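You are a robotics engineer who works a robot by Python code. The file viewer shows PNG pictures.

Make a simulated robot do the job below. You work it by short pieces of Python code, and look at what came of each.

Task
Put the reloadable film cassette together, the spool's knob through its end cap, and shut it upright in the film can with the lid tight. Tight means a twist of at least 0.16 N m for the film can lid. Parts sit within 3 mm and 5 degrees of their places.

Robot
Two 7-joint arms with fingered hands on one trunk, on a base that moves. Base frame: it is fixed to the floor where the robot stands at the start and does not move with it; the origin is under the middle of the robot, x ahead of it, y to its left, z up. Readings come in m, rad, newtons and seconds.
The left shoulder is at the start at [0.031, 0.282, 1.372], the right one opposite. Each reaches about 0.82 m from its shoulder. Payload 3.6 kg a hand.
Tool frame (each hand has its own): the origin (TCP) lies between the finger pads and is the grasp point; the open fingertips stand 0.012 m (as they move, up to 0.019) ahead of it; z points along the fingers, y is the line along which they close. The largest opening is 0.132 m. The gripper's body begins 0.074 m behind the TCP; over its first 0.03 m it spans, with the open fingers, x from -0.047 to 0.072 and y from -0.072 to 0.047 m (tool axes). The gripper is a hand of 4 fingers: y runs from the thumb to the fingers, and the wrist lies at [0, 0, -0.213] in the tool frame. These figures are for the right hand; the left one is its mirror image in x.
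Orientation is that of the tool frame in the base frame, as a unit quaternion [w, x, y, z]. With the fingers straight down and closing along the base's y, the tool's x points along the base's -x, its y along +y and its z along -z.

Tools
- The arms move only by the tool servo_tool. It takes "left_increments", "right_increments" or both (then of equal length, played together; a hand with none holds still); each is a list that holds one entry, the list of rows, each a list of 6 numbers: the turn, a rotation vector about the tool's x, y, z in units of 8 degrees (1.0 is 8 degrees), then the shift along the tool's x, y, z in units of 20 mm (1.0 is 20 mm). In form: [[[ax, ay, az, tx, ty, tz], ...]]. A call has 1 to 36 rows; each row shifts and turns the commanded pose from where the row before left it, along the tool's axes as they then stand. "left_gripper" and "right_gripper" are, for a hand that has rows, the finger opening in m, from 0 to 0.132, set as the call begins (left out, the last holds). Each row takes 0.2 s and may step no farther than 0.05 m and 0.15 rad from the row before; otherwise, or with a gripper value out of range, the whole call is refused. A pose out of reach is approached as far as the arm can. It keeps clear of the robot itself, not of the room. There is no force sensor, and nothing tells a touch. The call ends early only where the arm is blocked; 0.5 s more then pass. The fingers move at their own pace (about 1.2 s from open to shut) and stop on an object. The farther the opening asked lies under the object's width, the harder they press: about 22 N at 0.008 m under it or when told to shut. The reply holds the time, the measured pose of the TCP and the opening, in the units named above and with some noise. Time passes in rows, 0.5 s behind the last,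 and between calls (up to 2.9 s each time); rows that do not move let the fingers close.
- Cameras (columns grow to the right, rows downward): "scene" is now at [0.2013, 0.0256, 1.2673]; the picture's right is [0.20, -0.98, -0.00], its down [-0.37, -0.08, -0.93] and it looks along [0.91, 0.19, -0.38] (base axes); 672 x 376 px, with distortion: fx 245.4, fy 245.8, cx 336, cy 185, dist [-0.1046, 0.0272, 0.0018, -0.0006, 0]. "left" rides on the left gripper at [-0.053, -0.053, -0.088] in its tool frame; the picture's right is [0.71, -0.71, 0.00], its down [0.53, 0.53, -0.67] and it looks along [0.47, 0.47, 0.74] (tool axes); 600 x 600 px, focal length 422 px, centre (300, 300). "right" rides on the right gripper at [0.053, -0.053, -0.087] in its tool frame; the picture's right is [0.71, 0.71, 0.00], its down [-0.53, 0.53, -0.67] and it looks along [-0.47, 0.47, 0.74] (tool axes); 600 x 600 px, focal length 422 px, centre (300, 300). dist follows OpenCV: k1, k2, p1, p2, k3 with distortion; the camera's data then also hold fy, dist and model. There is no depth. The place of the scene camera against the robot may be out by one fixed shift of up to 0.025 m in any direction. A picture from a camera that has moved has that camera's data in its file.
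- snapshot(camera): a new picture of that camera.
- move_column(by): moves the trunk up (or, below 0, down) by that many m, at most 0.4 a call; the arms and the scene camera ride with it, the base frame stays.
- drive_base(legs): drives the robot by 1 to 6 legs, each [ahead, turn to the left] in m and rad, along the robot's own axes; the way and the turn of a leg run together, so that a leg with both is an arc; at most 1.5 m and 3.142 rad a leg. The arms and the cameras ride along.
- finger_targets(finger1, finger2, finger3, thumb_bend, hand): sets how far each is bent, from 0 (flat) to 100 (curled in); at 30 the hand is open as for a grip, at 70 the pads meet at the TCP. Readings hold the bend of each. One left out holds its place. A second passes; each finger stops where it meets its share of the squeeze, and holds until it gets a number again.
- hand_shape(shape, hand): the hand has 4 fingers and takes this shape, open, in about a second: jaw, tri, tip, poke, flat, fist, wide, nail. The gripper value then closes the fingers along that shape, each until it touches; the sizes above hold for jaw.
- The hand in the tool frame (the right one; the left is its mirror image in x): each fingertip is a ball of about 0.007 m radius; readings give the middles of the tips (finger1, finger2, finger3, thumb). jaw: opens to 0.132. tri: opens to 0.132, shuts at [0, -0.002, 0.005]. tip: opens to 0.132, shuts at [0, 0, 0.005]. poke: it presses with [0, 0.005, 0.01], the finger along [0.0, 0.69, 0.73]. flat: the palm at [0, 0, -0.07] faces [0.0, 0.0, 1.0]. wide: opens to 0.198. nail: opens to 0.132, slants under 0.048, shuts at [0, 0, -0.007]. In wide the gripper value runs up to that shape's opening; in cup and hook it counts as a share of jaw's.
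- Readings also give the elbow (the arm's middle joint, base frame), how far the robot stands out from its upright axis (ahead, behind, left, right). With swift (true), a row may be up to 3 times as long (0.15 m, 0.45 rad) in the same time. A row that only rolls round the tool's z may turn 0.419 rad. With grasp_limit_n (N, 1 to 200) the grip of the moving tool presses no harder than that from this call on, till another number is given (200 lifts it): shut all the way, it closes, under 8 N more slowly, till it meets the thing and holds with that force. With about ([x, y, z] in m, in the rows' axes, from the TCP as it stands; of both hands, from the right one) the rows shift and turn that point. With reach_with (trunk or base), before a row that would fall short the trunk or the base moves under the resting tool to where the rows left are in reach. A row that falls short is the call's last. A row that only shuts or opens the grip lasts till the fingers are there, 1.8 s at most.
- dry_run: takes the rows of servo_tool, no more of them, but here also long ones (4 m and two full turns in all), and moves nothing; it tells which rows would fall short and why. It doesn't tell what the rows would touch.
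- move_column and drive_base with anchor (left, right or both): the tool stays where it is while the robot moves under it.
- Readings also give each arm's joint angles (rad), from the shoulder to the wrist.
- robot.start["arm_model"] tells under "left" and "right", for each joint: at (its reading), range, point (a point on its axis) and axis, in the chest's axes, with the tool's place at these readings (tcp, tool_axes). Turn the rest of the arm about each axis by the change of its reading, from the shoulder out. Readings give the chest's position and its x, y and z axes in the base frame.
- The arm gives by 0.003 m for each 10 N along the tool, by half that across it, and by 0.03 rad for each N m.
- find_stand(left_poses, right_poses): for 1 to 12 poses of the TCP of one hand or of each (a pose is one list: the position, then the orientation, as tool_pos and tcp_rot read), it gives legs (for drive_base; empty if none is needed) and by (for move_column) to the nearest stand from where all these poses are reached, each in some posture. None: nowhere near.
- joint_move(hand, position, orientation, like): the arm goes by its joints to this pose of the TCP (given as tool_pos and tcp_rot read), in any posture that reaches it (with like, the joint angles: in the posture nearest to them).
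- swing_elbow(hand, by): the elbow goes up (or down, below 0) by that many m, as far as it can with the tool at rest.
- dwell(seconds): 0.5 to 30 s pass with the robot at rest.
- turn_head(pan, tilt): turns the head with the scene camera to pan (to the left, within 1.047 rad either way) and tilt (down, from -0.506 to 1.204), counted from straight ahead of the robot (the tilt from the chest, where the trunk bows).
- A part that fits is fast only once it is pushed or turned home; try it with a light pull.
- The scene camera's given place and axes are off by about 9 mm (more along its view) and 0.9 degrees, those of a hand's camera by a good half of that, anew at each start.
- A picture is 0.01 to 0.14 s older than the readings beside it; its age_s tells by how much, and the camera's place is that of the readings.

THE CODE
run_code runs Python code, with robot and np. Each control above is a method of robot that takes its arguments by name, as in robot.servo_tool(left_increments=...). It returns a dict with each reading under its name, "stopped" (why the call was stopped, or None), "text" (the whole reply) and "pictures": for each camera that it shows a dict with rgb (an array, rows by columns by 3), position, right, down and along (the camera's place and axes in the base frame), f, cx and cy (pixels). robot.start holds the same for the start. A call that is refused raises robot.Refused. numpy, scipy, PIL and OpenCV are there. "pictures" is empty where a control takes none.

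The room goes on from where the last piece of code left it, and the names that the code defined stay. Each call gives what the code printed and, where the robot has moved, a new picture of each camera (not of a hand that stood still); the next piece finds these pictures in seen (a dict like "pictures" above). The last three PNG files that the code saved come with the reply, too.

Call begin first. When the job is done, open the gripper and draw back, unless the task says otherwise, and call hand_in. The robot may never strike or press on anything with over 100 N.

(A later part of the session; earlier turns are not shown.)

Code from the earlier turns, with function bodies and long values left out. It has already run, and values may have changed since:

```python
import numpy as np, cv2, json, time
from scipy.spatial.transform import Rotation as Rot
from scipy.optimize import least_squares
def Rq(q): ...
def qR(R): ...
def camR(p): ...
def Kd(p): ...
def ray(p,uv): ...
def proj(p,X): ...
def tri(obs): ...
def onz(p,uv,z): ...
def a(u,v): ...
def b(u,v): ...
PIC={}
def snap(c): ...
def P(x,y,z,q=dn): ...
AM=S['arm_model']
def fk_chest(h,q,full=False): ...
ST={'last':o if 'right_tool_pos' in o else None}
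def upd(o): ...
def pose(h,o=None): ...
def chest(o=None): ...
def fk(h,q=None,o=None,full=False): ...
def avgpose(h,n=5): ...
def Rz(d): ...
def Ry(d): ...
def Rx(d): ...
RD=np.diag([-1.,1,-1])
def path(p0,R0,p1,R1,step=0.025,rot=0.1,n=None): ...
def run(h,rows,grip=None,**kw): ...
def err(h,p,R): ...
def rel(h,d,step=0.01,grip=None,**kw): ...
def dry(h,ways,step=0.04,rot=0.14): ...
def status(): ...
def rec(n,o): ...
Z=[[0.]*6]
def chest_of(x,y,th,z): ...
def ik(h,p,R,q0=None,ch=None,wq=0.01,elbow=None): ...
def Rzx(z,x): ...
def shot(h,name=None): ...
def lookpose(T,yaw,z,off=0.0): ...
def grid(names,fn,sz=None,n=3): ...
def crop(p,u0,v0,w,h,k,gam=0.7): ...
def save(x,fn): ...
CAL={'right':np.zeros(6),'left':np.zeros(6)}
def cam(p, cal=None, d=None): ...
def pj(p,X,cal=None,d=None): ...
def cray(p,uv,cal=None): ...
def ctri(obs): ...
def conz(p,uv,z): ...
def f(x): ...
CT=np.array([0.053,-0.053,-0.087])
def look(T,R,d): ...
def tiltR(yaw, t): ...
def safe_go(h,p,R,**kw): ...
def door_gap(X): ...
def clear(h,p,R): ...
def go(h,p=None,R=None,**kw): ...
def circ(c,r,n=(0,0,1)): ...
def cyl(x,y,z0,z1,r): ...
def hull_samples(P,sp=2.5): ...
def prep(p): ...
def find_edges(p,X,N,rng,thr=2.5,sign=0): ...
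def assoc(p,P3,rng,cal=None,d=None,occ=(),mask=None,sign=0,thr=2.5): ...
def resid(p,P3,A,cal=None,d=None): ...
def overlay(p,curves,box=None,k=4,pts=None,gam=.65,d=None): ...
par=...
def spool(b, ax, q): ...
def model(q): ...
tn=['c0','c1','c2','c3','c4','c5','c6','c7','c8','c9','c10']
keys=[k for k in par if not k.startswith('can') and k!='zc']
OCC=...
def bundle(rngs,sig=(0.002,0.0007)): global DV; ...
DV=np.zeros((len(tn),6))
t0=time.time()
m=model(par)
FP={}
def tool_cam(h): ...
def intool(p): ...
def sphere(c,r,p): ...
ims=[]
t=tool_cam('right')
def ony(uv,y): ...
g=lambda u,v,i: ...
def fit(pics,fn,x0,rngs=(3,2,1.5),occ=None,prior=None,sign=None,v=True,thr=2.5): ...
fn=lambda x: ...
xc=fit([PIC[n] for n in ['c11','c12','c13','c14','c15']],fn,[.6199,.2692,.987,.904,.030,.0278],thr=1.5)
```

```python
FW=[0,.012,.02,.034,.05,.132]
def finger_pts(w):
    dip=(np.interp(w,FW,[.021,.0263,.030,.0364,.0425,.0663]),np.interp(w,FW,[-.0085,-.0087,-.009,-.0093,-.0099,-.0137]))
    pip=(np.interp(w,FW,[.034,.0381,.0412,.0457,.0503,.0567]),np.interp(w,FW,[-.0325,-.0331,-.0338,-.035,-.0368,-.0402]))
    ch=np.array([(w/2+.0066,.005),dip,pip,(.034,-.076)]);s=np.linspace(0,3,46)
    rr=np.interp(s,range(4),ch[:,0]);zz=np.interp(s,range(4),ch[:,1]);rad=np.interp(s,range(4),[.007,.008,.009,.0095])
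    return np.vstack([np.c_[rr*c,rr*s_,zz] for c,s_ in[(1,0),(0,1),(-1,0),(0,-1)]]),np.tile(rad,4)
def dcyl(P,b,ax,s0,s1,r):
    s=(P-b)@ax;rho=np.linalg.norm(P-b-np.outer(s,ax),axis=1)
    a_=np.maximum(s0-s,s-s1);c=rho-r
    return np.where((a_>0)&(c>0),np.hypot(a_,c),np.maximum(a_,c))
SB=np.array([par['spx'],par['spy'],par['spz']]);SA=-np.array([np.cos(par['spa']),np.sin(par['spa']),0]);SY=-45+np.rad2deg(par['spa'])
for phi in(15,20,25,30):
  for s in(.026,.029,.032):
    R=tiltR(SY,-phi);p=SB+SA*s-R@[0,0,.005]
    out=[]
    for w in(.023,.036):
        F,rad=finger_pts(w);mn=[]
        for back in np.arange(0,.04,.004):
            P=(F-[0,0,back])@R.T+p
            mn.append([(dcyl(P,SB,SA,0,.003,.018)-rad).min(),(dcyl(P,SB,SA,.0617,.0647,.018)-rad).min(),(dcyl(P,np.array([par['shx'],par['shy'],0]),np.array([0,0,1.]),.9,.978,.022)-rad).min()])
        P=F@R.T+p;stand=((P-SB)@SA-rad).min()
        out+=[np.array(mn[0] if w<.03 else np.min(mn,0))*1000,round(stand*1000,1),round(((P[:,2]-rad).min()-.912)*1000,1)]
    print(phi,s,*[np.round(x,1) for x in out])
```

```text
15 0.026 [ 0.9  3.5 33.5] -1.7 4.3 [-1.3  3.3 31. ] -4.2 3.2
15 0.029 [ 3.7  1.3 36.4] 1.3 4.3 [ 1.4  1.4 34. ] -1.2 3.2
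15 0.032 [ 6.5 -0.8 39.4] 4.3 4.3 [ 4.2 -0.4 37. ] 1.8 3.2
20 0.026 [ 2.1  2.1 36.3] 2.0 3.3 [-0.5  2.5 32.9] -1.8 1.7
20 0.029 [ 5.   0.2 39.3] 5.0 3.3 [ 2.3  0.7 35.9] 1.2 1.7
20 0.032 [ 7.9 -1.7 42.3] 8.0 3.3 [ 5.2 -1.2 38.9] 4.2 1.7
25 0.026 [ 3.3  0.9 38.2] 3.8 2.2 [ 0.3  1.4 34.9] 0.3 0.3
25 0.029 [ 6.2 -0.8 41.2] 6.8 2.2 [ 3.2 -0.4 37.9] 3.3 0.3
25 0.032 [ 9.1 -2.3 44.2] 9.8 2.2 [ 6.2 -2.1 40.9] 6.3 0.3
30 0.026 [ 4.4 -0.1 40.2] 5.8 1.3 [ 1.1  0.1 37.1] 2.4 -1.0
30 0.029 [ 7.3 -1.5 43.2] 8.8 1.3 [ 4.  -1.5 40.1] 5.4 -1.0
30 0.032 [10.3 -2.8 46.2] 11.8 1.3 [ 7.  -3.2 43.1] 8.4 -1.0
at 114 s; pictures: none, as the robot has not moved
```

```python
for phi in(10,15,20):
  for s in(.059,.0605):
    R=tiltR(SY,-phi);p=SB+SA*s-R@[0,0,.005];out=[]
    for w in(.023,.036,.045):
        F,rad=finger_pts(w);P=F@R.T+p
        out+=[w,round((dcyl(P,SB,SA,.0617,.0647,.018)-rad).min()*1000,1),round(((P-SB)@SA-rad).min()*1000,1),round(((P[:,2]-rad).min()-.912)*1000,1)]
    print(phi,s,out)
def sim(h,ways,q0=None,show=True):
    q=np.array(ST['last'][h+'_joint angles']) if q0 is None else q0
    p0,R0=fk(h,q);rg=np.array(AM[h]['range']);worst=0
    for p,R in ways:
        p=np.array(p,float);rv=Rot.from_matrix(R0.T@R).as_rotvec();n=max(1,int(max(np.linalg.norm(rv)/.2,np.linalg.norm(p-p0)/.05)))
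        for i in range(1,n+1):
            q,e,er,el=ik(h,p0+(p-p0)*i/n,R0@Rot.from_rotvec(rv*i/n).as_matrix(),q);worst=max(worst,e*1000,er)
        if show: print('  ',p.round(3),q.round(2),'el',el.round(2),'worst %.1f'%worst,'margin %.2f'%np.minimum(q-rg[:,0],rg[:,1]-q).min())
        p0,R0=p,R
    return q
Rp=tiltR(SY,-15);pp=SB+SA*.06-Rp@[0,0,.005]
q1=sim('right',[(pp+[0,0,.12],Rp),(pp,Rp),(pp+[0,0,.12],Rp)])
for psi,xy in[(-135,(.72,-.08)),(-160,(.78,-.08)),(-180,(.85,-.08)),(-180,(.92,-.06)),(-110,(.66,-.06)),(135,(.92,-.08))]:
    print(psi,xy)
    sim('right',[((*xy,1.08),tiltR(psi,0)),((*xy,1.08),tiltR(psi,75)),((*xy,.964),tiltR(psi,75))],q1)
```

```text
10 0.059 [0.023, np.float64(-0.1), np.float64(27.4), np.float64(5.4), 0.036, np.float64(4.4), np.float64(24.8), np.float64(4.6), 0.045, np.float64(7.8), np.float64(23.1), np.float64(4.1)]
10 0.0605 [0.023, np.float64(1.4), np.float64(28.9), np.float64(5.4), 0.036, np.float64(5.9), np.float64(26.3), np.float64(4.6), 0.045, np.float64(9.3), np.float64(24.6), np.float64(4.1)]
15 0.059 [0.023, np.float64(-0.3), np.float64(31.3), np.float64(4.3), 0.036, np.float64(4.1), np.float64(28.8), np.float64(3.2), 0.045, np.float64(7.5), np.float64(27.1), np.float64(2.3)]
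15 0.0605 [0.023, np.float64(1.2), np.float64(32.8), np.float64(4.3), 0.036, np.float64(5.6), np.float64(30.3), np.float64(3.2), 0.045, np.float64(9.0), np.float64(28.6), np.float64(2.3)]
20 0.059 [0.023, np.float64(-0.7), np.float64(35.0), np.float64(3.3), 0.036, np.float64(3.7), np.float64(31.2), np.float64(1.7), 0.045, np.float64(7.1), np.float64(29.1), np.float64(0.6)]
20 0.0605 [0.023, np.float64(0.8), np.float64(36.5), np.float64(3.3), 0.036, np.float64(5.2), np.float64(32.7), np.float64(1.7), 0.045, np.float64(8.6), np.float64(30.6), np.float64(0.6)]
   [0.725 0.057 1.051] [ 0.97  1.9  -1.42  2.22  1.3  -1.11  1.16] el [ 0.68 -0.19  1.4 ] worst 0.0 margin 0.30
   [0.725 0.057 0.931] [ 0.79  1.65 -1.53  2.05  1.   -0.94  1.36] el [ 0.7  -0.14  1.34] worst 0.0 margin 0.47
   [0.725 0.057 1.051] [ 0.96  1.9  -1.4   2.22  1.3  -1.12  1.16] el [ 0.68 -0.19  1.4 ] worst 0.0 margin 0.30
-135 (0.72, -0.08)
   [ 0.72 -0.08  1.08] [ 0.93  2.34 -1.61  2.19  1.82 -0.89  1.92] el [ 0.6  -0.28  1.47] worst 0.0 margin 0.22
   [ 0.72 -0.08  1.08] [ 1.93  2.55 -2.55  1.59  2.84 -1.03  0.53] el [ 0.58 -0.34  1.33] worst 60.8 margin 0.02
   [ 0.72  -0.08   0.964] [ 1.75  2.55 -2.55  1.8   2.84 -0.76  0.5 ] el [ 0.57 -0.35  1.35] worst 94.5 margin 0.02
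-160 (0.78, -0.08)
   [ 0.78 -0.08  1.08] [ 0.92  2.24 -1.59  1.95  1.94 -0.93  2.18] el [ 0.62 -0.26  1.46] worst 0.0 margin 0.32
   [ 0.78 -0.08  1.08] [ 1.78  2.55 -2.45  1.9   2.84 -0.28  0.86] el [ 0.57 -0.34  1.35] worst 78.7 margin 0.02
   [ 0.78  -0.08   0.964] [ 1.76  2.55 -2.55  1.92  2.84 -0.23  0.8 ] el [ 0.57 -0.35  1.35] worst 94.4 margin 0.02
-180 (0.85, -0.08)
   [ 0.85 -0.08  1.08] [ 0.91  2.1  -1.58  1.62  2.06 -1.01  2.32] el [ 0.65 -0.23  1.43] worst 0.0 margin 0.46
   [ 0.85 -0.08  1.08] [ 1.13  2.12 -2.55  1.95  1.83  1.09  2.33] el [ 0.64 -0.26  1.42] worst 0.0 margin 0.02
   [ 0.85  -0.08   0.964] [ 0.71  1.54 -2.48  1.66  2.15  1.53  2.45] el [ 0.7  -0.16  1.3 ] worst 0.0 margin 0.09
-180 (0.92, -0.06)
   [ 0.92 -0.06  1.08] [ 0.9   1.89 -1.52  1.21  2.13 -1.15  2.16] el [ 0.68 -0.19  1.4 ] worst 0.0 margin 0.68
   [ 0.92 -0.06  1.08] [ 1.84  2.55 -2.55  1.77  1.32  0.26  2.53] el [ 0.57 -0.34  1.34] worst 33.2 margin 0.02
   [ 0.92  -0.06   0.964] [ 1.81  2.55 -2.55  1.8   1.35  0.13  2.51] el [ 0.57 -0.34  1.35] worst 120.0 margin 0.02
-110 (0.66, -0.06)
   [ 0.66 -0.06  1.08] [ 0.95  2.36 -1.57  2.42  1.68 -0.89  1.75] el [ 0.59 -0.28  1.47] worst 0.0 margin 0.10
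   [ 0.66 -0.06  1.08] [ 1.84  2.55 -2.55  1.74  2.84 -1.23  0.31] el [ 0.57 -0.34  1.34] worst 26.0 margin 0.02
   [ 0.66  -0.06   0.964] [ 1.68  2.55 -2.55  1.88  2.84 -1.02  0.23] el [ 0.56 -0.35  1.36] worst 102.4 margin 0.02
135 (0.92, -0.08)
   [ 0.92 -0.08  1.08] [ 0.88  1.92 -1.55  1.22  2.16 -1.13  2.89] el [ 0.68 -0.2   1.4 ] worst 0.0 margin 0.11
   [ 0.92 -0.08  1.08] [ 1.39  1.98 -2.55  2.01  2.84  1.26  1.94] el [ 0.67 -0.22  1.4 ] worst 24.8 margin 0.02
   [ 0.92  -0.08   0.964] [-0.48  1.2  -0.25  1.7   2.71  1.18  1.38] el [ 0.63 -0.29  1.2 ] worst 24.8 margin 0.16
at 114 s; pictures: none, as the robot has not moved
```

```python
def dry(h,ways,step=0.1,rot=0.3,short=False):
    p0,R0=pose(h);rows=[]
    for p,R in ways:
        rows+=path(p0,R0,np.array(p,float),R,step,rot);p0,R0=np.array(p,float),R
    o=robot.dry_run(**{h+'_increments':[rows]});print(len(rows),o['text'].split('\n')[0][:400] if short else o['text']);return o
for psi,xy in[(-135,(.72,-.08)),(-160,(.78,-.08)),(-180,(.85,-.08)),(-180,(.92,-.06)),(-110,(.66,-.06)),(-90,(.6,.05)),(-135,(.62,.12)),(-160,(.65,.12)),(-205,(.92,-.08))]:
    print(psi,xy)
    dry('right',[(pp+[0,0,.12],Rp),((*xy,1.08),tiltR((psi+SY)/2,20)),((*xy,1.05),tiltR(psi,75)),((*xy,.964),tiltR(psi,75))],short=True)
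rng=np.random.default_rng(0);rg=np.array(AM['right']['range'])
for psi,xy in[(-135,(.72,-.08)),(-180,(.88,-.08)),(-135,(.62,.12))]:
    print(psi,xy);sol=[]
    for i in range(25):
        q,e,er,el=ik('right',(*xy,.964),tiltR(psi,75),rng.uniform(rg[:,0],rg[:,1]),wq=0.001)
        if e<1e-4 and er<.05: sol.append((np.minimum(q-rg[:,0],rg[:,1]-q).min(),q,el))
    for m_,q,el in sorted(sol,key=lambda s:-s[0])[:6]: print('   %.2f'%m_,q.round(2),el.round(2))
```

```text
-135 (0.72, -0.08)
11 right hand would fall short: row 9, 10, 11 (row 9: joint 2, 5 at its end (1 is at the shoulder); short by 0.004 m and 0.175 rad; another posture of the arm reaches the last pose; with reach_with the robot looks for a place from which the rows are in reach)
-160 (0.78, -0.08)
12 right hand would fall short: row 9, 10, 11, 12 (row 9: joint 2, 5 at its end (1 is at the shoulder); short by 0.003 m and 0.07 rad; another posture of the arm reaches the last pose; with reach_with the robot looks for a place from which the rows are in reach)
-180 (0.85, -0.08)
13 right hand would fall short: row 11, 12, 13 (row 11: joint 2, 5 at its end (1 is at the shoulder); short by 0.006 m and 0.314 rad; another posture of the arm reaches the last pose; with reach_with the robot looks for a place from which the rows are in reach)
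-180 (0.92, -0.06)
13 every row is in reach
-110 (0.66, -0.06)
10 right hand would fall short: row 8, 9, 10 (row 8: joint 3, 5 at its end (1 is at the shoulder); short by 0.002 m and 0.052 rad; another posture of the arm reaches the last pose; with reach_with the robot looks for a place from which the rows are in reach)
-90 (0.6, 0.05)
10 right hand would fall short: row 8, 9, 10 (row 8: joint 3, 5 at its end (1 is at the shoulder); short by 0.004 m and 0.105 rad; another posture of the arm reaches the last pose; with reach_with the robot looks for a place from which the rows are in reach)
-135 (0.62, 0.12)
11 right hand would fall short: row 9, 10, 11 (row 9: joint 3, 5 at its end (1 is at the shoulder); short by 0.006 m and 0.209 rad; another posture of the arm reaches the last pose; with reach_with the robot looks for a place from which the rows are in reach)
-160 (0.65, 0.12)
12 every row is in reach
-205 (0.92, -0.08)
14 every row is in reach
-135 (0.72, -0.08)
   0.58 [-0.15  1.63 -1.51  1.53 -2.01 -1.43 -0.72] [ 0.67 -0.24  1.3 ]
   0.58 [-0.13  1.63 -1.53  1.53 -2.   -1.43 -0.72] [ 0.68 -0.24  1.3 ]
   0.54 [-0.02  1.63 -1.68  1.53  1.17  1.46  2.41] [ 0.68 -0.23  1.3 ]
   0.50 [-0.51  0.3   1.03  1.52 -1.25  1.51 -2.37] [ 0.43 -0.29  1.05]
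   0.23 [-0.28  0.2   1.33  1.53 -1.5   1.78 -2.32] [ 0.44 -0.22  1.02]
   0.19 [-0.26  0.19  1.37  1.53 -1.53  1.82 -2.32] [ 0.44 -0.21  1.02]
-180 (0.88, -0.08)
   0.75 [ 0.14  1.64 -1.68  1.57 -1.16 -1.26 -0.73] [ 0.69 -0.21  1.3 ]
   0.69 [-0.46  0.34  0.89  1.56 -1.45  0.61 -1.99] [ 0.45 -0.27  1.05]
   0.63 [-0.28  0.22  1.13  1.57  1.48 -0.84  1.15] [ 0.45 -0.22  1.02]
   0.61 [ 0.35  1.63 -1.96  1.57 -1.11 -1.32 -0.69] [ 0.69 -0.2   1.3 ]
   0.58 [ 0.18  1.64 -1.73  1.57  1.99  1.27  2.42] [ 0.69 -0.21  1.3 ]
   0.56 [ 0.27  0.18  1.85  1.57  0.99 -1.44  0.93] [ 0.5  -0.06  1.02]
-135 (0.62, 0.12)
   0.53 [-0.61  0.43  0.27  1.98 -1.33  0.63 -2.15] [ 0.44 -0.31  1.07]
   0.52 [-0.53  0.19  0.46  1.99  1.61 -0.9   1.04] [ 0.39 -0.27  1.04]
   0.50 [ 0.66  1.52 -2.03  2.01 -1.55 -1.11 -1.22] [ 0.7  -0.15  1.29]
   0.50 [-0.48  0.1   0.54  1.99  1.55 -1.01  1.05] [ 0.38 -0.24  1.03]
   0.50 [ 0.02  1.54 -1.24  2.01  1.47  0.85  1.93] [ 0.68 -0.21  1.27]
   0.50 [-0.65  0.64  0.12  1.98  2.09 -0.42  0.82] [ 0.49 -0.33  1.11]
at 114 s; pictures: scene
```

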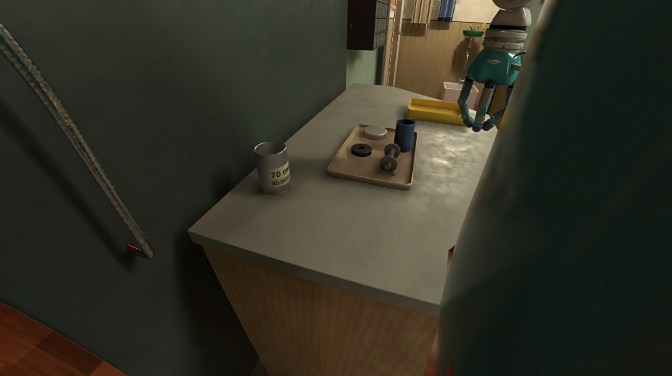

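```python
print([onz(PIC['h7'],uv,.904) for uv in[(441,12),(510,31)]])
def jl(h='right'):
    o=ST['last'];print('   q',np.array(o[h+'_joint angles']),'el',o[h+'_elbow'],'chest z',o['chest position'][2],'t',o['t'])
safe_go('right',(0.74,-0.05,1.08),Rz(-20)@RD,grip=0.038);jl()
safe_go('right',pp+[0,0,.13],Rp);jl()
XY=(.90,-.08);psi=-200
WAY=[((.86,-.06,1.09),tiltR(-110,0)),((*XY,1.09),tiltR(-165,15)),((*XY,1.08),tiltR(psi,45)),((*XY,1.05),tiltR(psi,75))]
dry('right',WAY+[((*XY,.964),tiltR(psi,75))],short=True)
sim('right',WAY+[((*XY,.964),tiltR(psi,75))])
```

```text
[array([1.1165, 0.029 , 0.904 ]), array([ 1.0792, -0.1675,  0.904 ])]
right at [ 0.7388 -0.0485  1.0785] err mm [ 1.2 -1.5  1.5] deg [-0.15 -0.21  0.04] w 0.0383
   q [ 0.883  2.241 -1.492  2.1    1.861 -0.932 -0.061] el [0.6214, -0.2541, 1.4582] chest z 1.3082 t 115.3
right at [0.7271 0.0572 1.0651] err mm [-1.8 -0.6 -3.6] deg [-0.28  0.19 -0.27] w 0.0383
   q [ 0.869  1.93  -1.264  2.218  1.342 -1.141  1.131] el [0.6777, -0.1917, 1.4104] chest z 1.3082 t 117.1
14 every row is in reach
   [ 0.86 -0.06  1.09] [ 0.84  2.06 -1.46  1.57  2.06 -1.07  1.12] el [ 0.66 -0.22  1.43] worst 0.0 margin 0.50
   [ 0.9  -0.08  1.09] [ 0.79  2.12 -1.59  1.5   2.39 -0.77  1.72] el [ 0.65 -0.23  1.44] worst 0.0 margin 0.44
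   [ 0.9  -0.08  1.08] [ 0.3   2.23 -1.43  1.97  2.76  0.32  1.99] el [ 0.63 -0.22  1.48] worst 0.0 margin 0.10
   [ 0.9  -0.08  1.05] [ 0.22  1.91 -1.58  1.95  2.44  1.19  2.18] el [ 0.67 -0.22  1.39] worst 0.0 margin 0.42
   [ 0.9   -0.08   0.964] [ 0.19  1.64 -1.6   1.71  2.42  1.25  2.19] el [ 0.69 -0.21  1.3 ] worst 0.0 margin 0.44
at 117 s; pictures: scene, right
```

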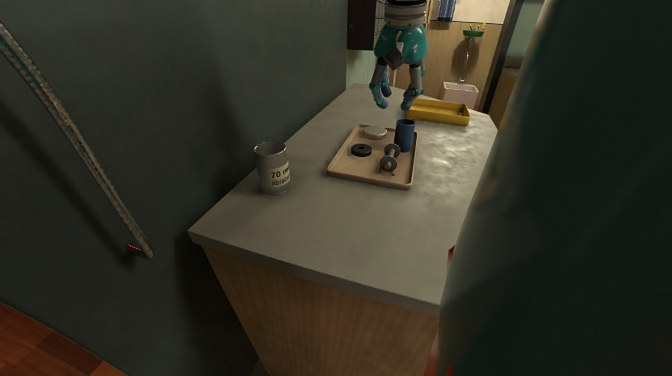

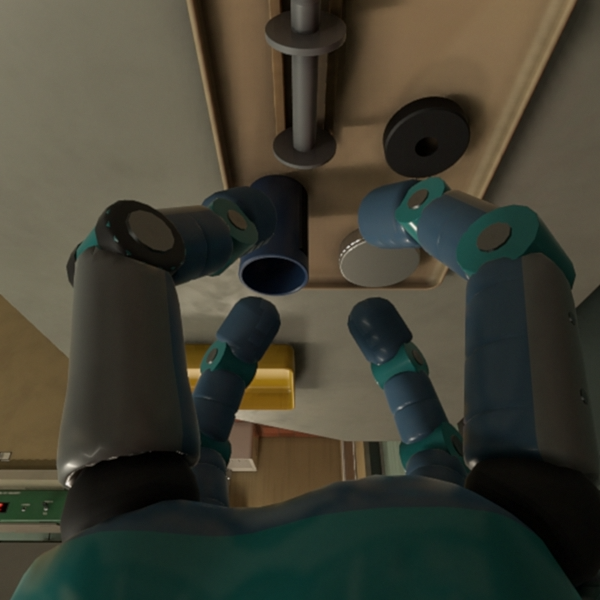

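```python
done=[]
for p,R in WAY:
    if not safe_go('right',p,R,rot=.08,step=.02): break
    jl();done.append((p,R))
```

```text
right at [ 0.8598 -0.0617  1.0887] err mm [0.2 1.7 1.3] deg [0.09 0.07 0.27] w 0.0384
   q [ 0.796  2.07  -1.419  1.571  2.073 -1.061  1.119] el [0.6564, -0.2224, 1.4325] chest z 1.3082 t 120.4
right at [ 0.9014 -0.0789  1.0896] err mm [-1.4 -1.1  0.4] deg [0.15 0.07 0.18] w 0.0384
   q [ 0.803  2.126 -1.583  1.499  2.374 -0.773  1.742] el [0.6454, -0.2346, 1.4388] chest z 1.3068 t 123.5
right at [ 0.8992 -0.0794  1.0816] err mm [ 0.8 -0.6 -1.6] deg [-0.11 -0.09  0.13] w 0.0384
   q [ 0.028  2.265 -1.234  1.97   2.585  0.36   2.26 ] el [0.6326, -0.1962, 1.484] chest z 1.3068 t 125.9
right at [ 0.9007 -0.0808  1.0495] err mm [-0.7  0.8  0.5] deg [-0.   -0.05 -0.43] w 0.0384
   q [-0.01   1.922 -1.347  1.948  2.442  1.192  2.187] el [0.6747, -0.2165, 1.3875] chest z 1.3068 t 127.7
at 128 s; pictures: scene, right
```

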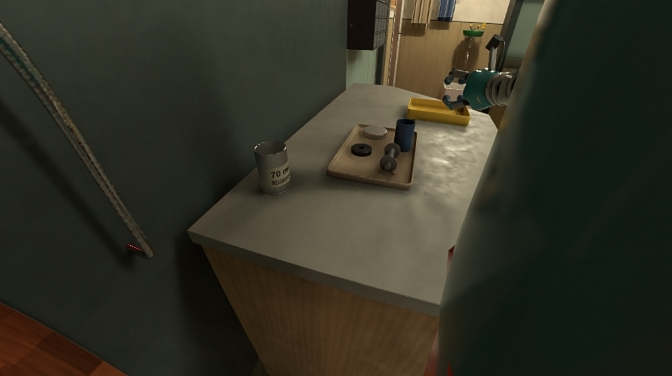

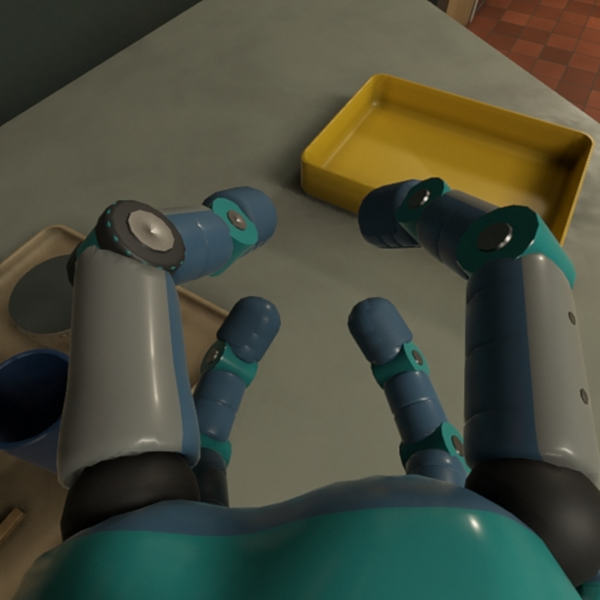

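```python
for p,R in WAY[-2::-1]:
    safe_go('right',p,R,rot=.1,step=.025,v=False)
safe_go('right',pp+[0,0,.13],Rp);jl()
def fmask(p,extra=3):
    t=tool_cam(p['hand']);w=max(0,2*(np.linalg.norm(p['tips'][:,:2],axis=1).mean()-.0066))
    F,rad=finger_pts(w);m=np.ones((600,600),np.uint8);R,o=cam(t);c=(F-o)@R;uv=pj(t,F)
    for u,r_,cc in zip(uv,rad,c):
        if cc[2]>.02: cv2.circle(m,(int(u[0]),int(u[1])),int(t['f']*(r_+.0008)*np.linalg.norm(cc)/cc[2]**2+extra),0,-1)
    m[470:]=0;return m
_shot=shot
def shot(h,name=None):
    p=_shot(h,name);p['mask']=fmask(p);return p
def campose(p):
    # tool pose as implied by the picture's camera data
    t=tool_cam(p['hand']);u,_,vt=np.linalg.svd(camR(p)@camR(t).T);R=u@vt;return p['position']-R@t['position'],R
safe_go('right',pp-Rp[:,2]*.04,Rp,step=.015);jl()
p=shot('right','s1');print(campose(p)[0],p['tcp'])
def spfn(x): return spool(np.array([x[0],x[1],x[2]]),-np.array([np.cos(x[3]),np.sin(x[3]),0]),par)
SOCC={'f0':['core'],'f1':['core'],'core':['f0','f1']}
x=fit([p],spfn,[*SB,par['spa']],rngs=(5,3,2),occ=SOCC,prior=[.002,.002,.0002,.02]);print((x[:3]-SB)*1000)
im=overlay(p,list(spfn(x).values()),(150,60,300,300),3);save(im,'a.png')
```

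```text
right at [0.725  0.0558 1.0627] err mm [ 0.3  0.8 -1.2] deg [-0.31 -0.06 -0.01] w 0.0384
   q [ 0.899  1.937 -1.304  2.231  1.34  -1.129  1.138] el [0.675, -0.195, 1.4101] chest z 1.3068 t 136.5
right at [0.7142 0.0573 0.9708] err mm [ 0.8  0.1 -0.7] deg [ 0.2  -0.04  0.05] w 0.0384
   q [ 0.805  1.731 -1.445  2.149  1.077 -1.023  1.33 ] el [0.6982, -0.156, 1.3615] chest z 1.3087 t 138.4
[0.7168 0.059  0.9713] [0.714  0.0573 0.9709]
fit [ 0.7874  0.0515  0.9266 -0.085 ] n 141 med|r| 0.40 inl 0.72
[ 1.0296  0.0881 -0.0548]
at 139 s; pictures: scene, right, a.png
```

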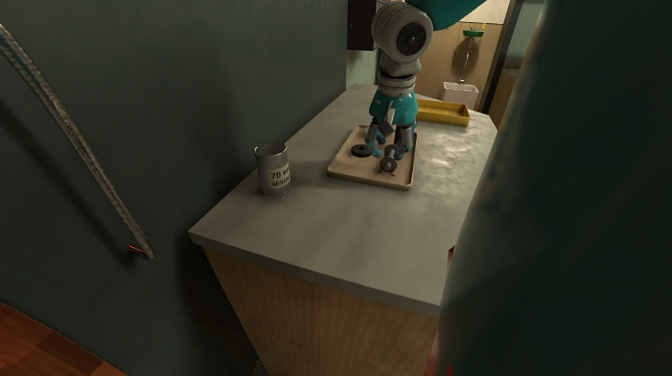

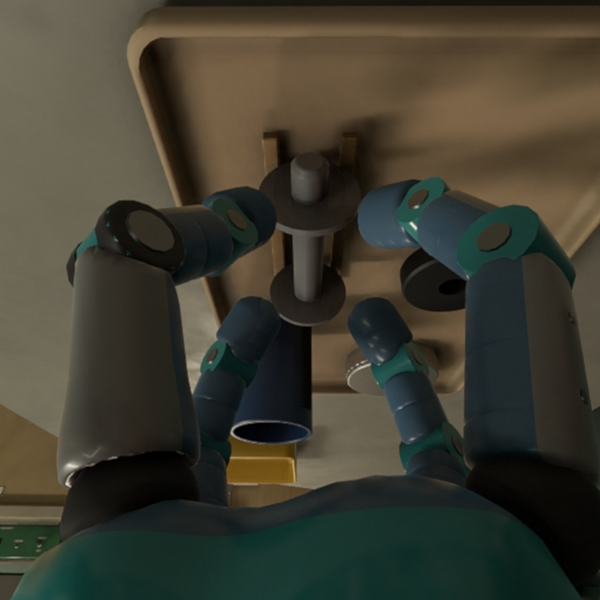

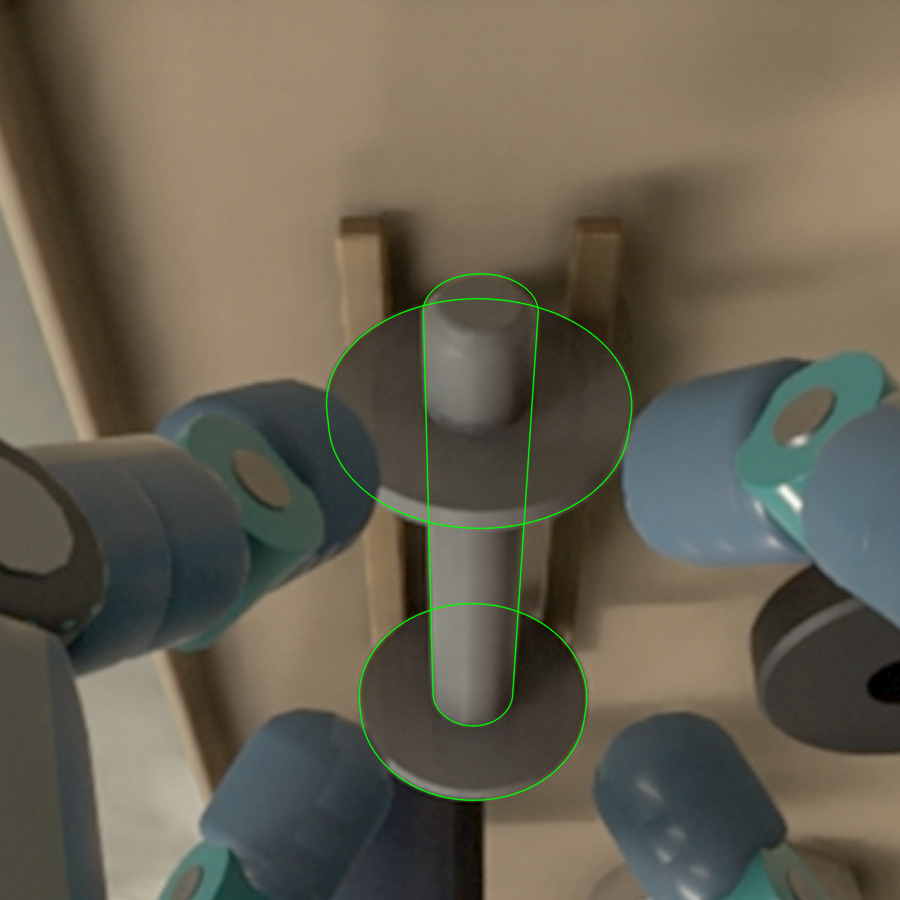

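```python
def move(h,d,dR=None,step=.008,rot=.06,grip=None,n=None,**kw):
    # relative move in base axes
    p0,R0=pose(h);R1=R0 if dR is None else dR@R0
    return run(h,path(p0,R0,p0+np.array(d,float),R1,step,rot,n),grip,**kw)
def sp_target(x,s=.0605):
    return np.array(x[:3])-np.array([np.cos(x[3]),np.sin(x[3]),0])*s-Rp@[0,0,.005]
d=sp_target(x)-campose(p)[0];print(d)
lat=d-Rp[:,2]*(d@Rp[:,2]);move('right',lat);move('right',Rp[:,2]*(d@Rp[:,2]-.008))
p=shot('right','s2');x=fit([p],spfn,x,rngs=(5,3,2),occ=SOCC,prior=[.002,.002,.0003,.02])
d=sp_target(x)-campose(p)[0];print('left to go',d*1000)
move('right',d,step=.004)
p=shot('right','s3');x=fit([p],spfn,x,rngs=(5,3,2),occ=SOCC,prior=[.002,.002,.0003,.02])
d=sp_target(x)-campose(p)[0];print('left to go',d*1000,campose(p)[0],p['tcp'])
save(overlay(p,list(spfn(x).values()),(150,130,300,300),3),'a.png')
```

```text
[ 0.0091 -0.0023 -0.0399]
fit [ 0.7858  0.049   0.9255 -0.1091] n 81 med|r| 0.36 inl 0.65
left to go [ 1.5832  3.0589 -7.7673]
fit [ 0.7873  0.0506  0.9262 -0.0887] n 113 med|r| 0.28 inl 0.80
left to go [ 0.6396 -2.1561 -0.3794] [0.7252 0.0582 0.9314] [0.7228 0.0573 0.9304]
at 143 s; pictures: scene, right, a.png
```

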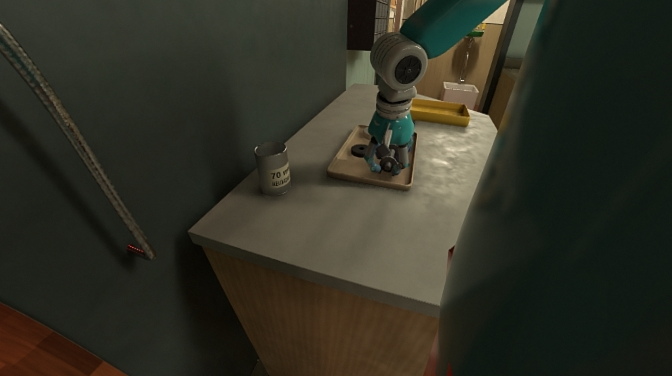

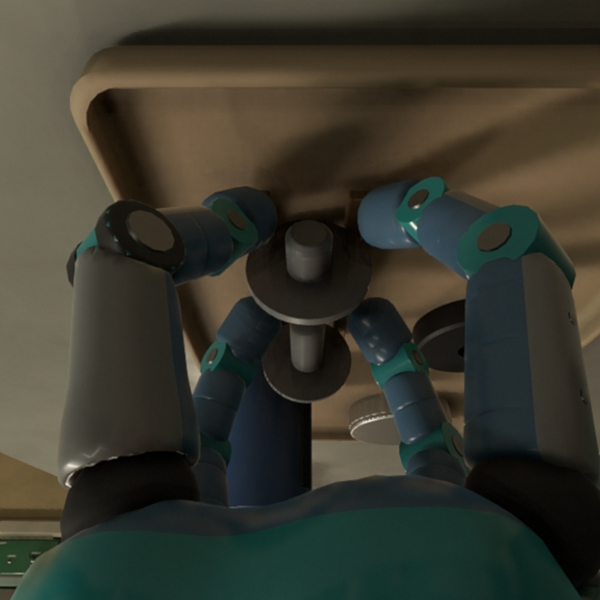

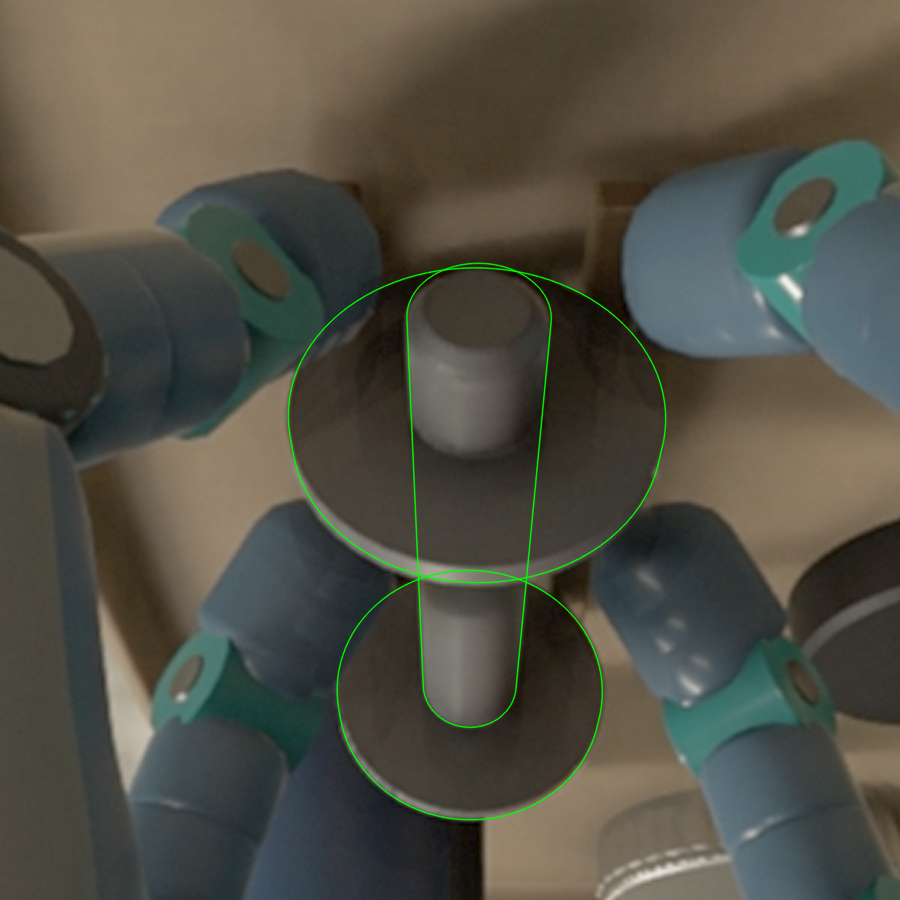

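```python
move('right',d,step=.004)
p=shot('right','s4');x=fit([p],spfn,x,rngs=(4,3,2),occ=SOCC,prior=[.002,.002,.0003,.01])
d=sp_target(x)-campose(p)[0];print('left to go',d*1000)
if np.linalg.norm(d)<.0015:
    run('right',Z*2,grip=0.029)
    o=run('right',Z*5,grip=0.0,grasp_limit_n=12);print(o['right_grip_width'],o['right_fingertips'],o['right_bend'])
p=shot('right','s5')
save(overlay(p,list(spfn(x).values()),(150,130,300,300),3),'a.png')
```

```text
fit [ 0.7868  0.0515  0.9262 -0.0863] n 124 med|r| 0.30 inl 0.81
left to go [-0.1329 -0.6734  0.3805]
0.0185 [[0.0145, 0.0002, 0.0043], [0.0, 0.0141, 0.0038], [-0.0141, -0.0005, 0.005], [-0.0004, -0.014, 0.003]] [66.0, 66.0, 66.0, 64.0]
at 148 s; pictures: scene, right, a.png
```

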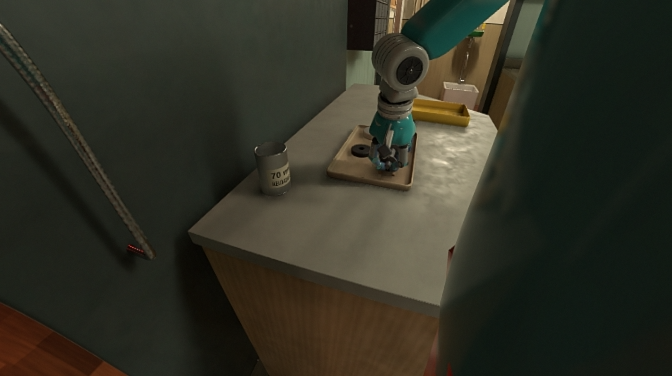

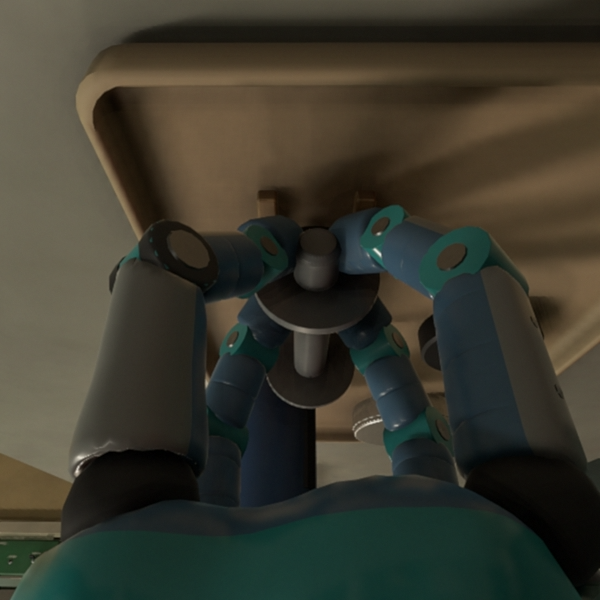

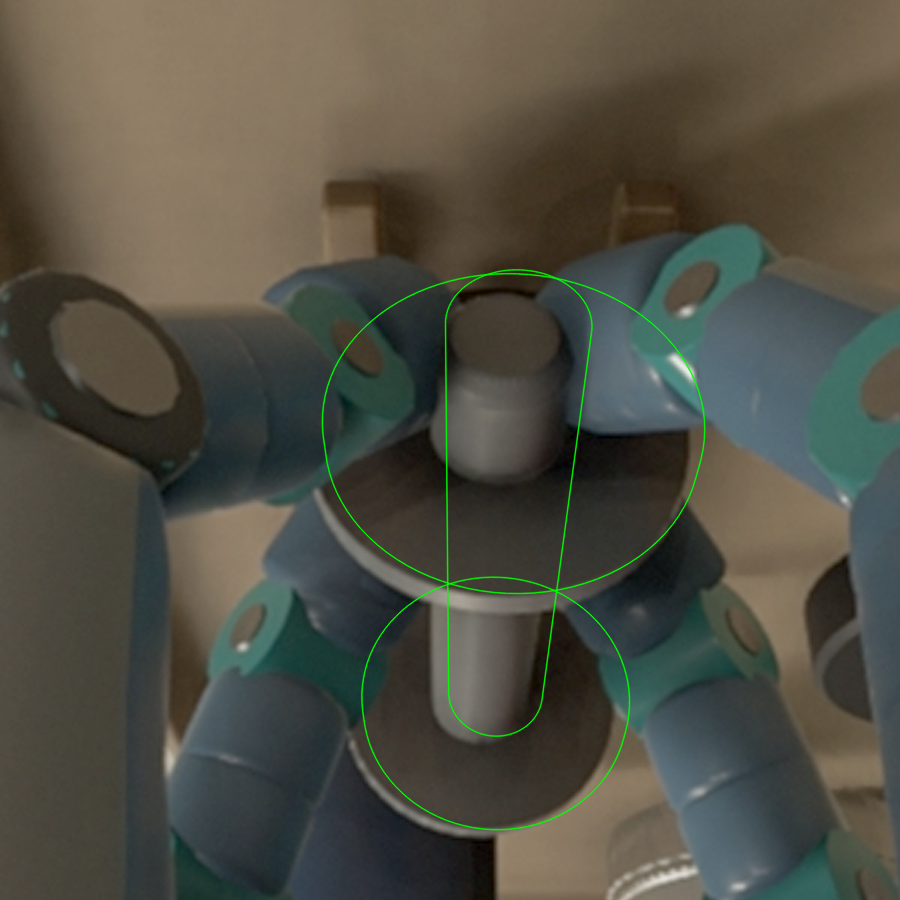

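```python
print(campose(PIC['s4'])[0],PIC['s4']['tcp'],campose(PIC['s5'])[0],PIC['s5']['tcp'])
o=move('right',[0,0,.04],step=.008);print(o['right_grip_width'],o['right_fingertips'])
p=shot('right','s6')
def inhand(p):
    t=intool(p);t['mask']=p['mask'];return t
def sp6(x,ax0):
    ax=Rot.from_rotvec(x[3]*np.array([.7071,.7071,0])+x[4]*np.cross(ax0,[.7071,.7071,0])).apply(ax0);return np.array(x[:3])-ax*.063,ax
ax0=Rp.T@SA;c0=Rp.T@(SB+SA*.063-pp)
fn=lambda x:spool(*sp6(x,ax0),par)
xs=fit([inhand(p)],fn,[*c0,0,0],rngs=(10,6,4,2),occ=SOCC,prior=[.004,.004,.004,.1,.1]);print(c0,np.rad2deg(xs[3:]))
save(overlay(inhand(p),list(fn(xs).values()),(150,130,300,300),3),'a.png')
```

```text
[0.7253 0.0575 0.9307] [0.7242 0.0568 0.9309] [0.725  0.0555 0.9299] [0.723  0.0557 0.9296]
0.0185 [[0.0122, -0.0004, 0.0038], [0.0001, 0.0157, 0.0041], [-0.0141, -0.0005, 0.005], [-0.0001, -0.012, 0.0027]]
fit [ 0.0018 -0.0039 -0.0067  0.1433  0.0168] n 53 med|r| 0.32 inl 0.87
[ 0.002  -0.002   0.0042] [8.2096 0.9608]
at 150 s; pictures: scene, right, a.png
```

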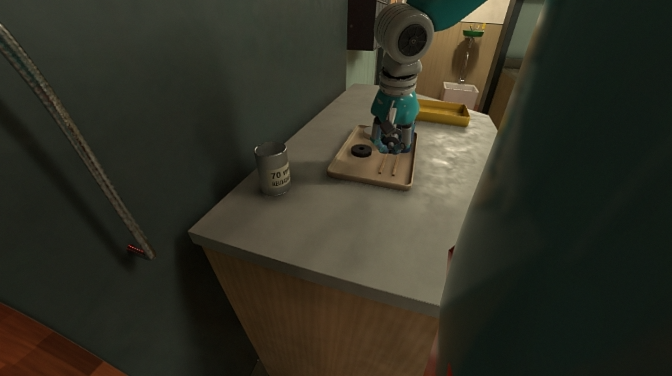

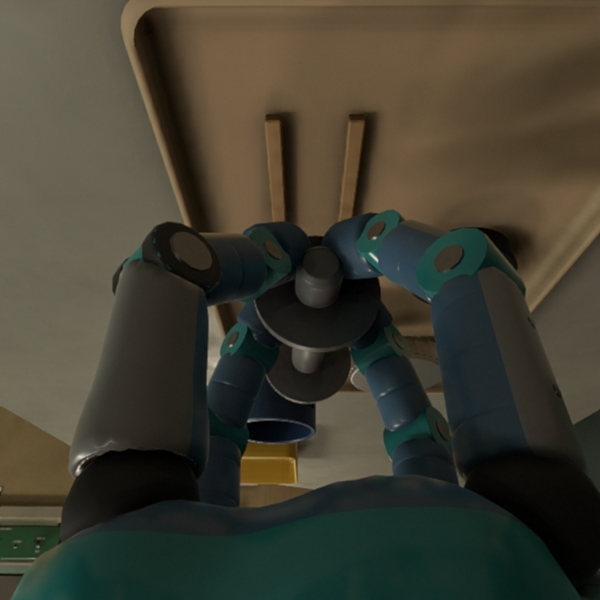

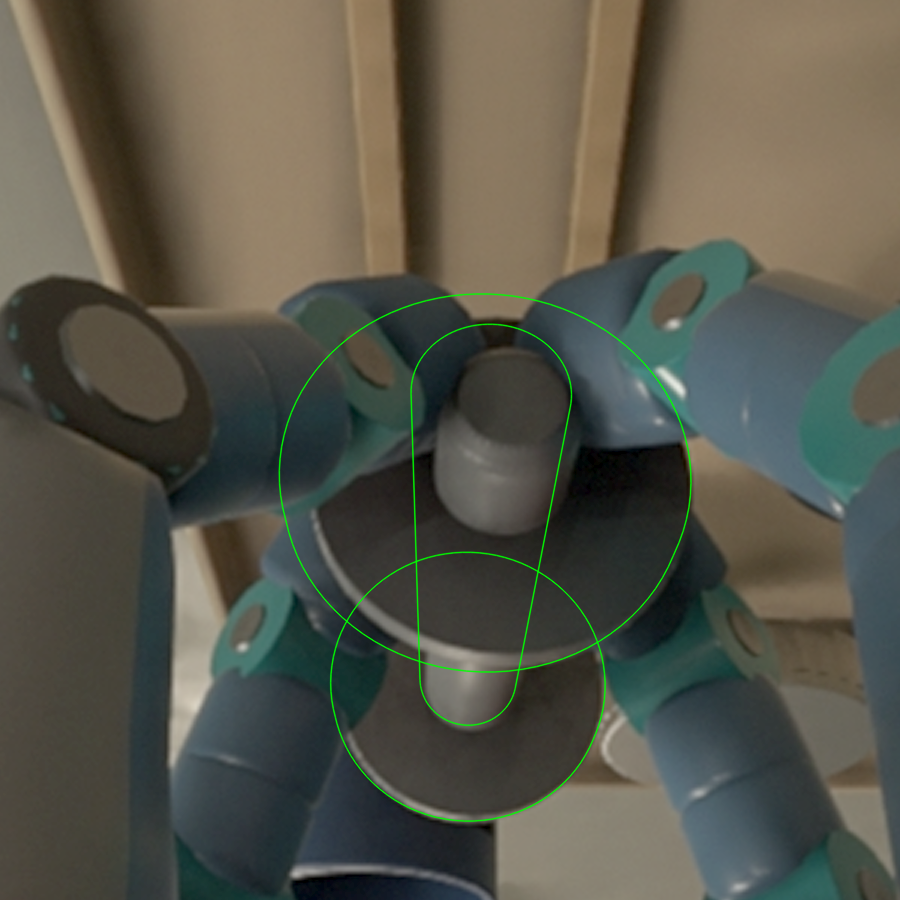

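```python
upd(robot.dwell(seconds=3));p=shot('right','s7');print(p['tips'],ST['last']['right_grip_width'])
save(np.hstack([crop(PIC['s6'],235,215,165,200,5,.55),crop(PIC['s7'],235,215,165,200,5,.55)]),'a.png')
```

```text
[[ 0.0122 -0.0004  0.0038]
 [ 0.0001  0.0138  0.0034]
 [-0.0139  0.0002  0.0036]
 [ 0.     -0.0125  0.0038]] 0.0178
at 153 s; pictures: scene, a.png
```

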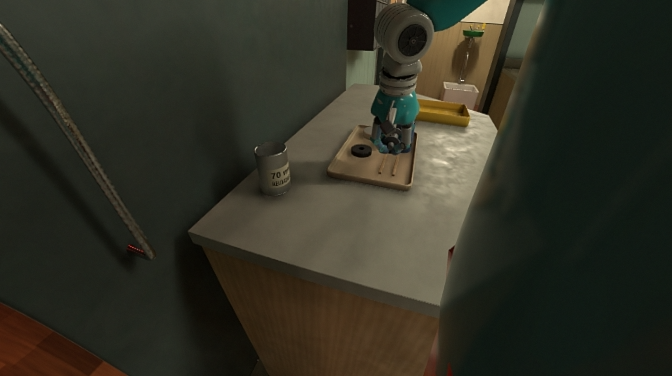

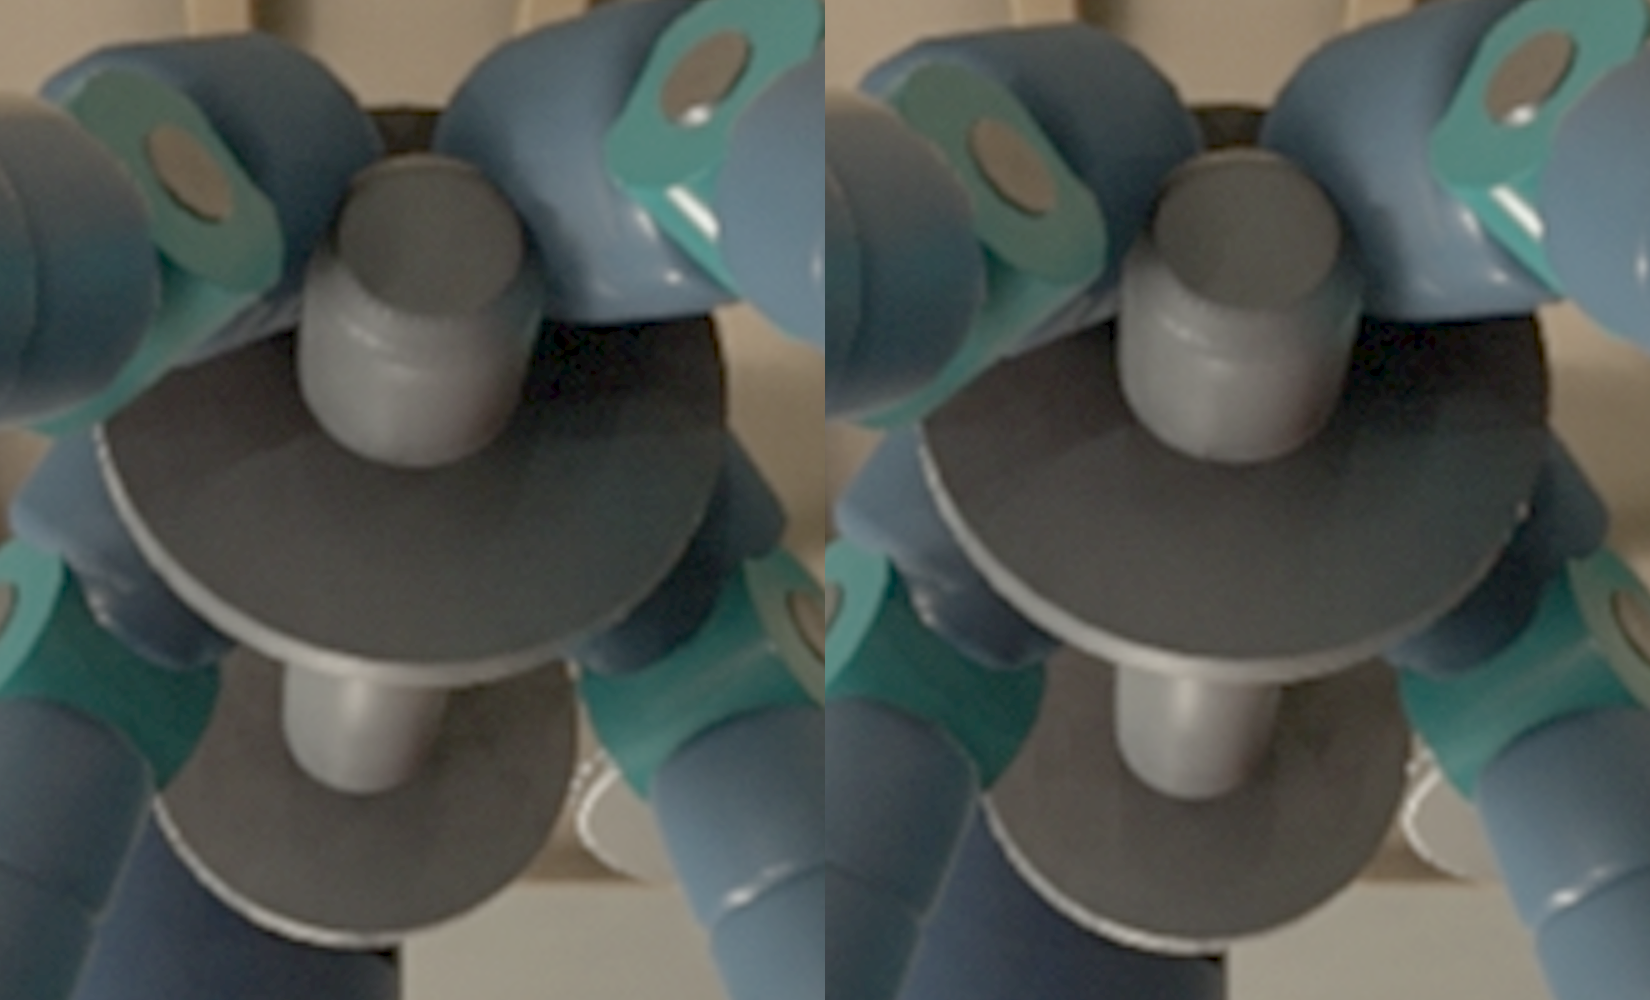

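```python
def atdepth(t,uv,z):
    o,v=cray(t,uv);return o+v*z/(v@cam(t)[0][:,2])
t=inhand(p);A=atdepth(t,(316.5,291),.1226);B=atdepth(t,(307.6,361),.179);print(A,B,np.linalg.norm(A-B))
m=np.zeros((600,600),np.uint8)
cv2.fillPoly(m,[np.array([(250,300),(295,285),(300,262),(310,243),(308,232),(325,232),(322,243),(340,262),(345,282),(382,282),(384,300),(362,345),(354,352),(354,380),(340,406),(290,410),(262,378),(280,362),(280,346),(255,325)])],1)
SPM=m;t['mask']=m
ax0=(A-B)/np.linalg.norm(A-B)
def spk(b,ax):
    c=lambda s,r:circ(b+ax*s,r,ax);d=spool(b,ax,par)
    d['core']=np.vstack([c(.003,.0062),c(.0617,.0062)]);d['knob']=np.vstack([c(.0647,.0062),c(.0745,.0062),c(KL,.0045)]);d['end']=c(KL,.0045)
    d['face']=c(.0647,.0182);return d
KL=.078
KOCC={'f0':['core','f1'],'f1':['knob'],'face':['knob'],'core':['f1']}
fn=lambda x:spk(*sp6(x,ax0))
xs=fit([t],fn,[*(A-ax0*.0017),0,0],rngs=(4,3,2,1.5),occ=KOCC,prior=[.004,.004,.004,.1,.1],thr=1.5)
bT,aT=sp6(xs,ax0);print(bT,aT,'phi',np.rad2deg(np.arcsin(-aT[2])),'skew',np.rad2deg(aT@[.7071,.7071,0]))
save(overlay(t,list(fn(xs).values()),(235,215,165,200),5,gam=.55),'a.png')
```

```text
[-0.0016  0.002  -0.0005] [-0.0444  0.0423  0.0227] 0.0632227183483799
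fit [-0.0013  0.0016 -0.0006 -0.0114 -0.0006] n 307 med|r| 0.26 inl 0.76
[-0.0441  0.042   0.0219] [ 0.6799 -0.6405 -0.357 ] phi 20.916140673661236 skew 1.5938328365424816
at 153 s; pictures: a.png
```

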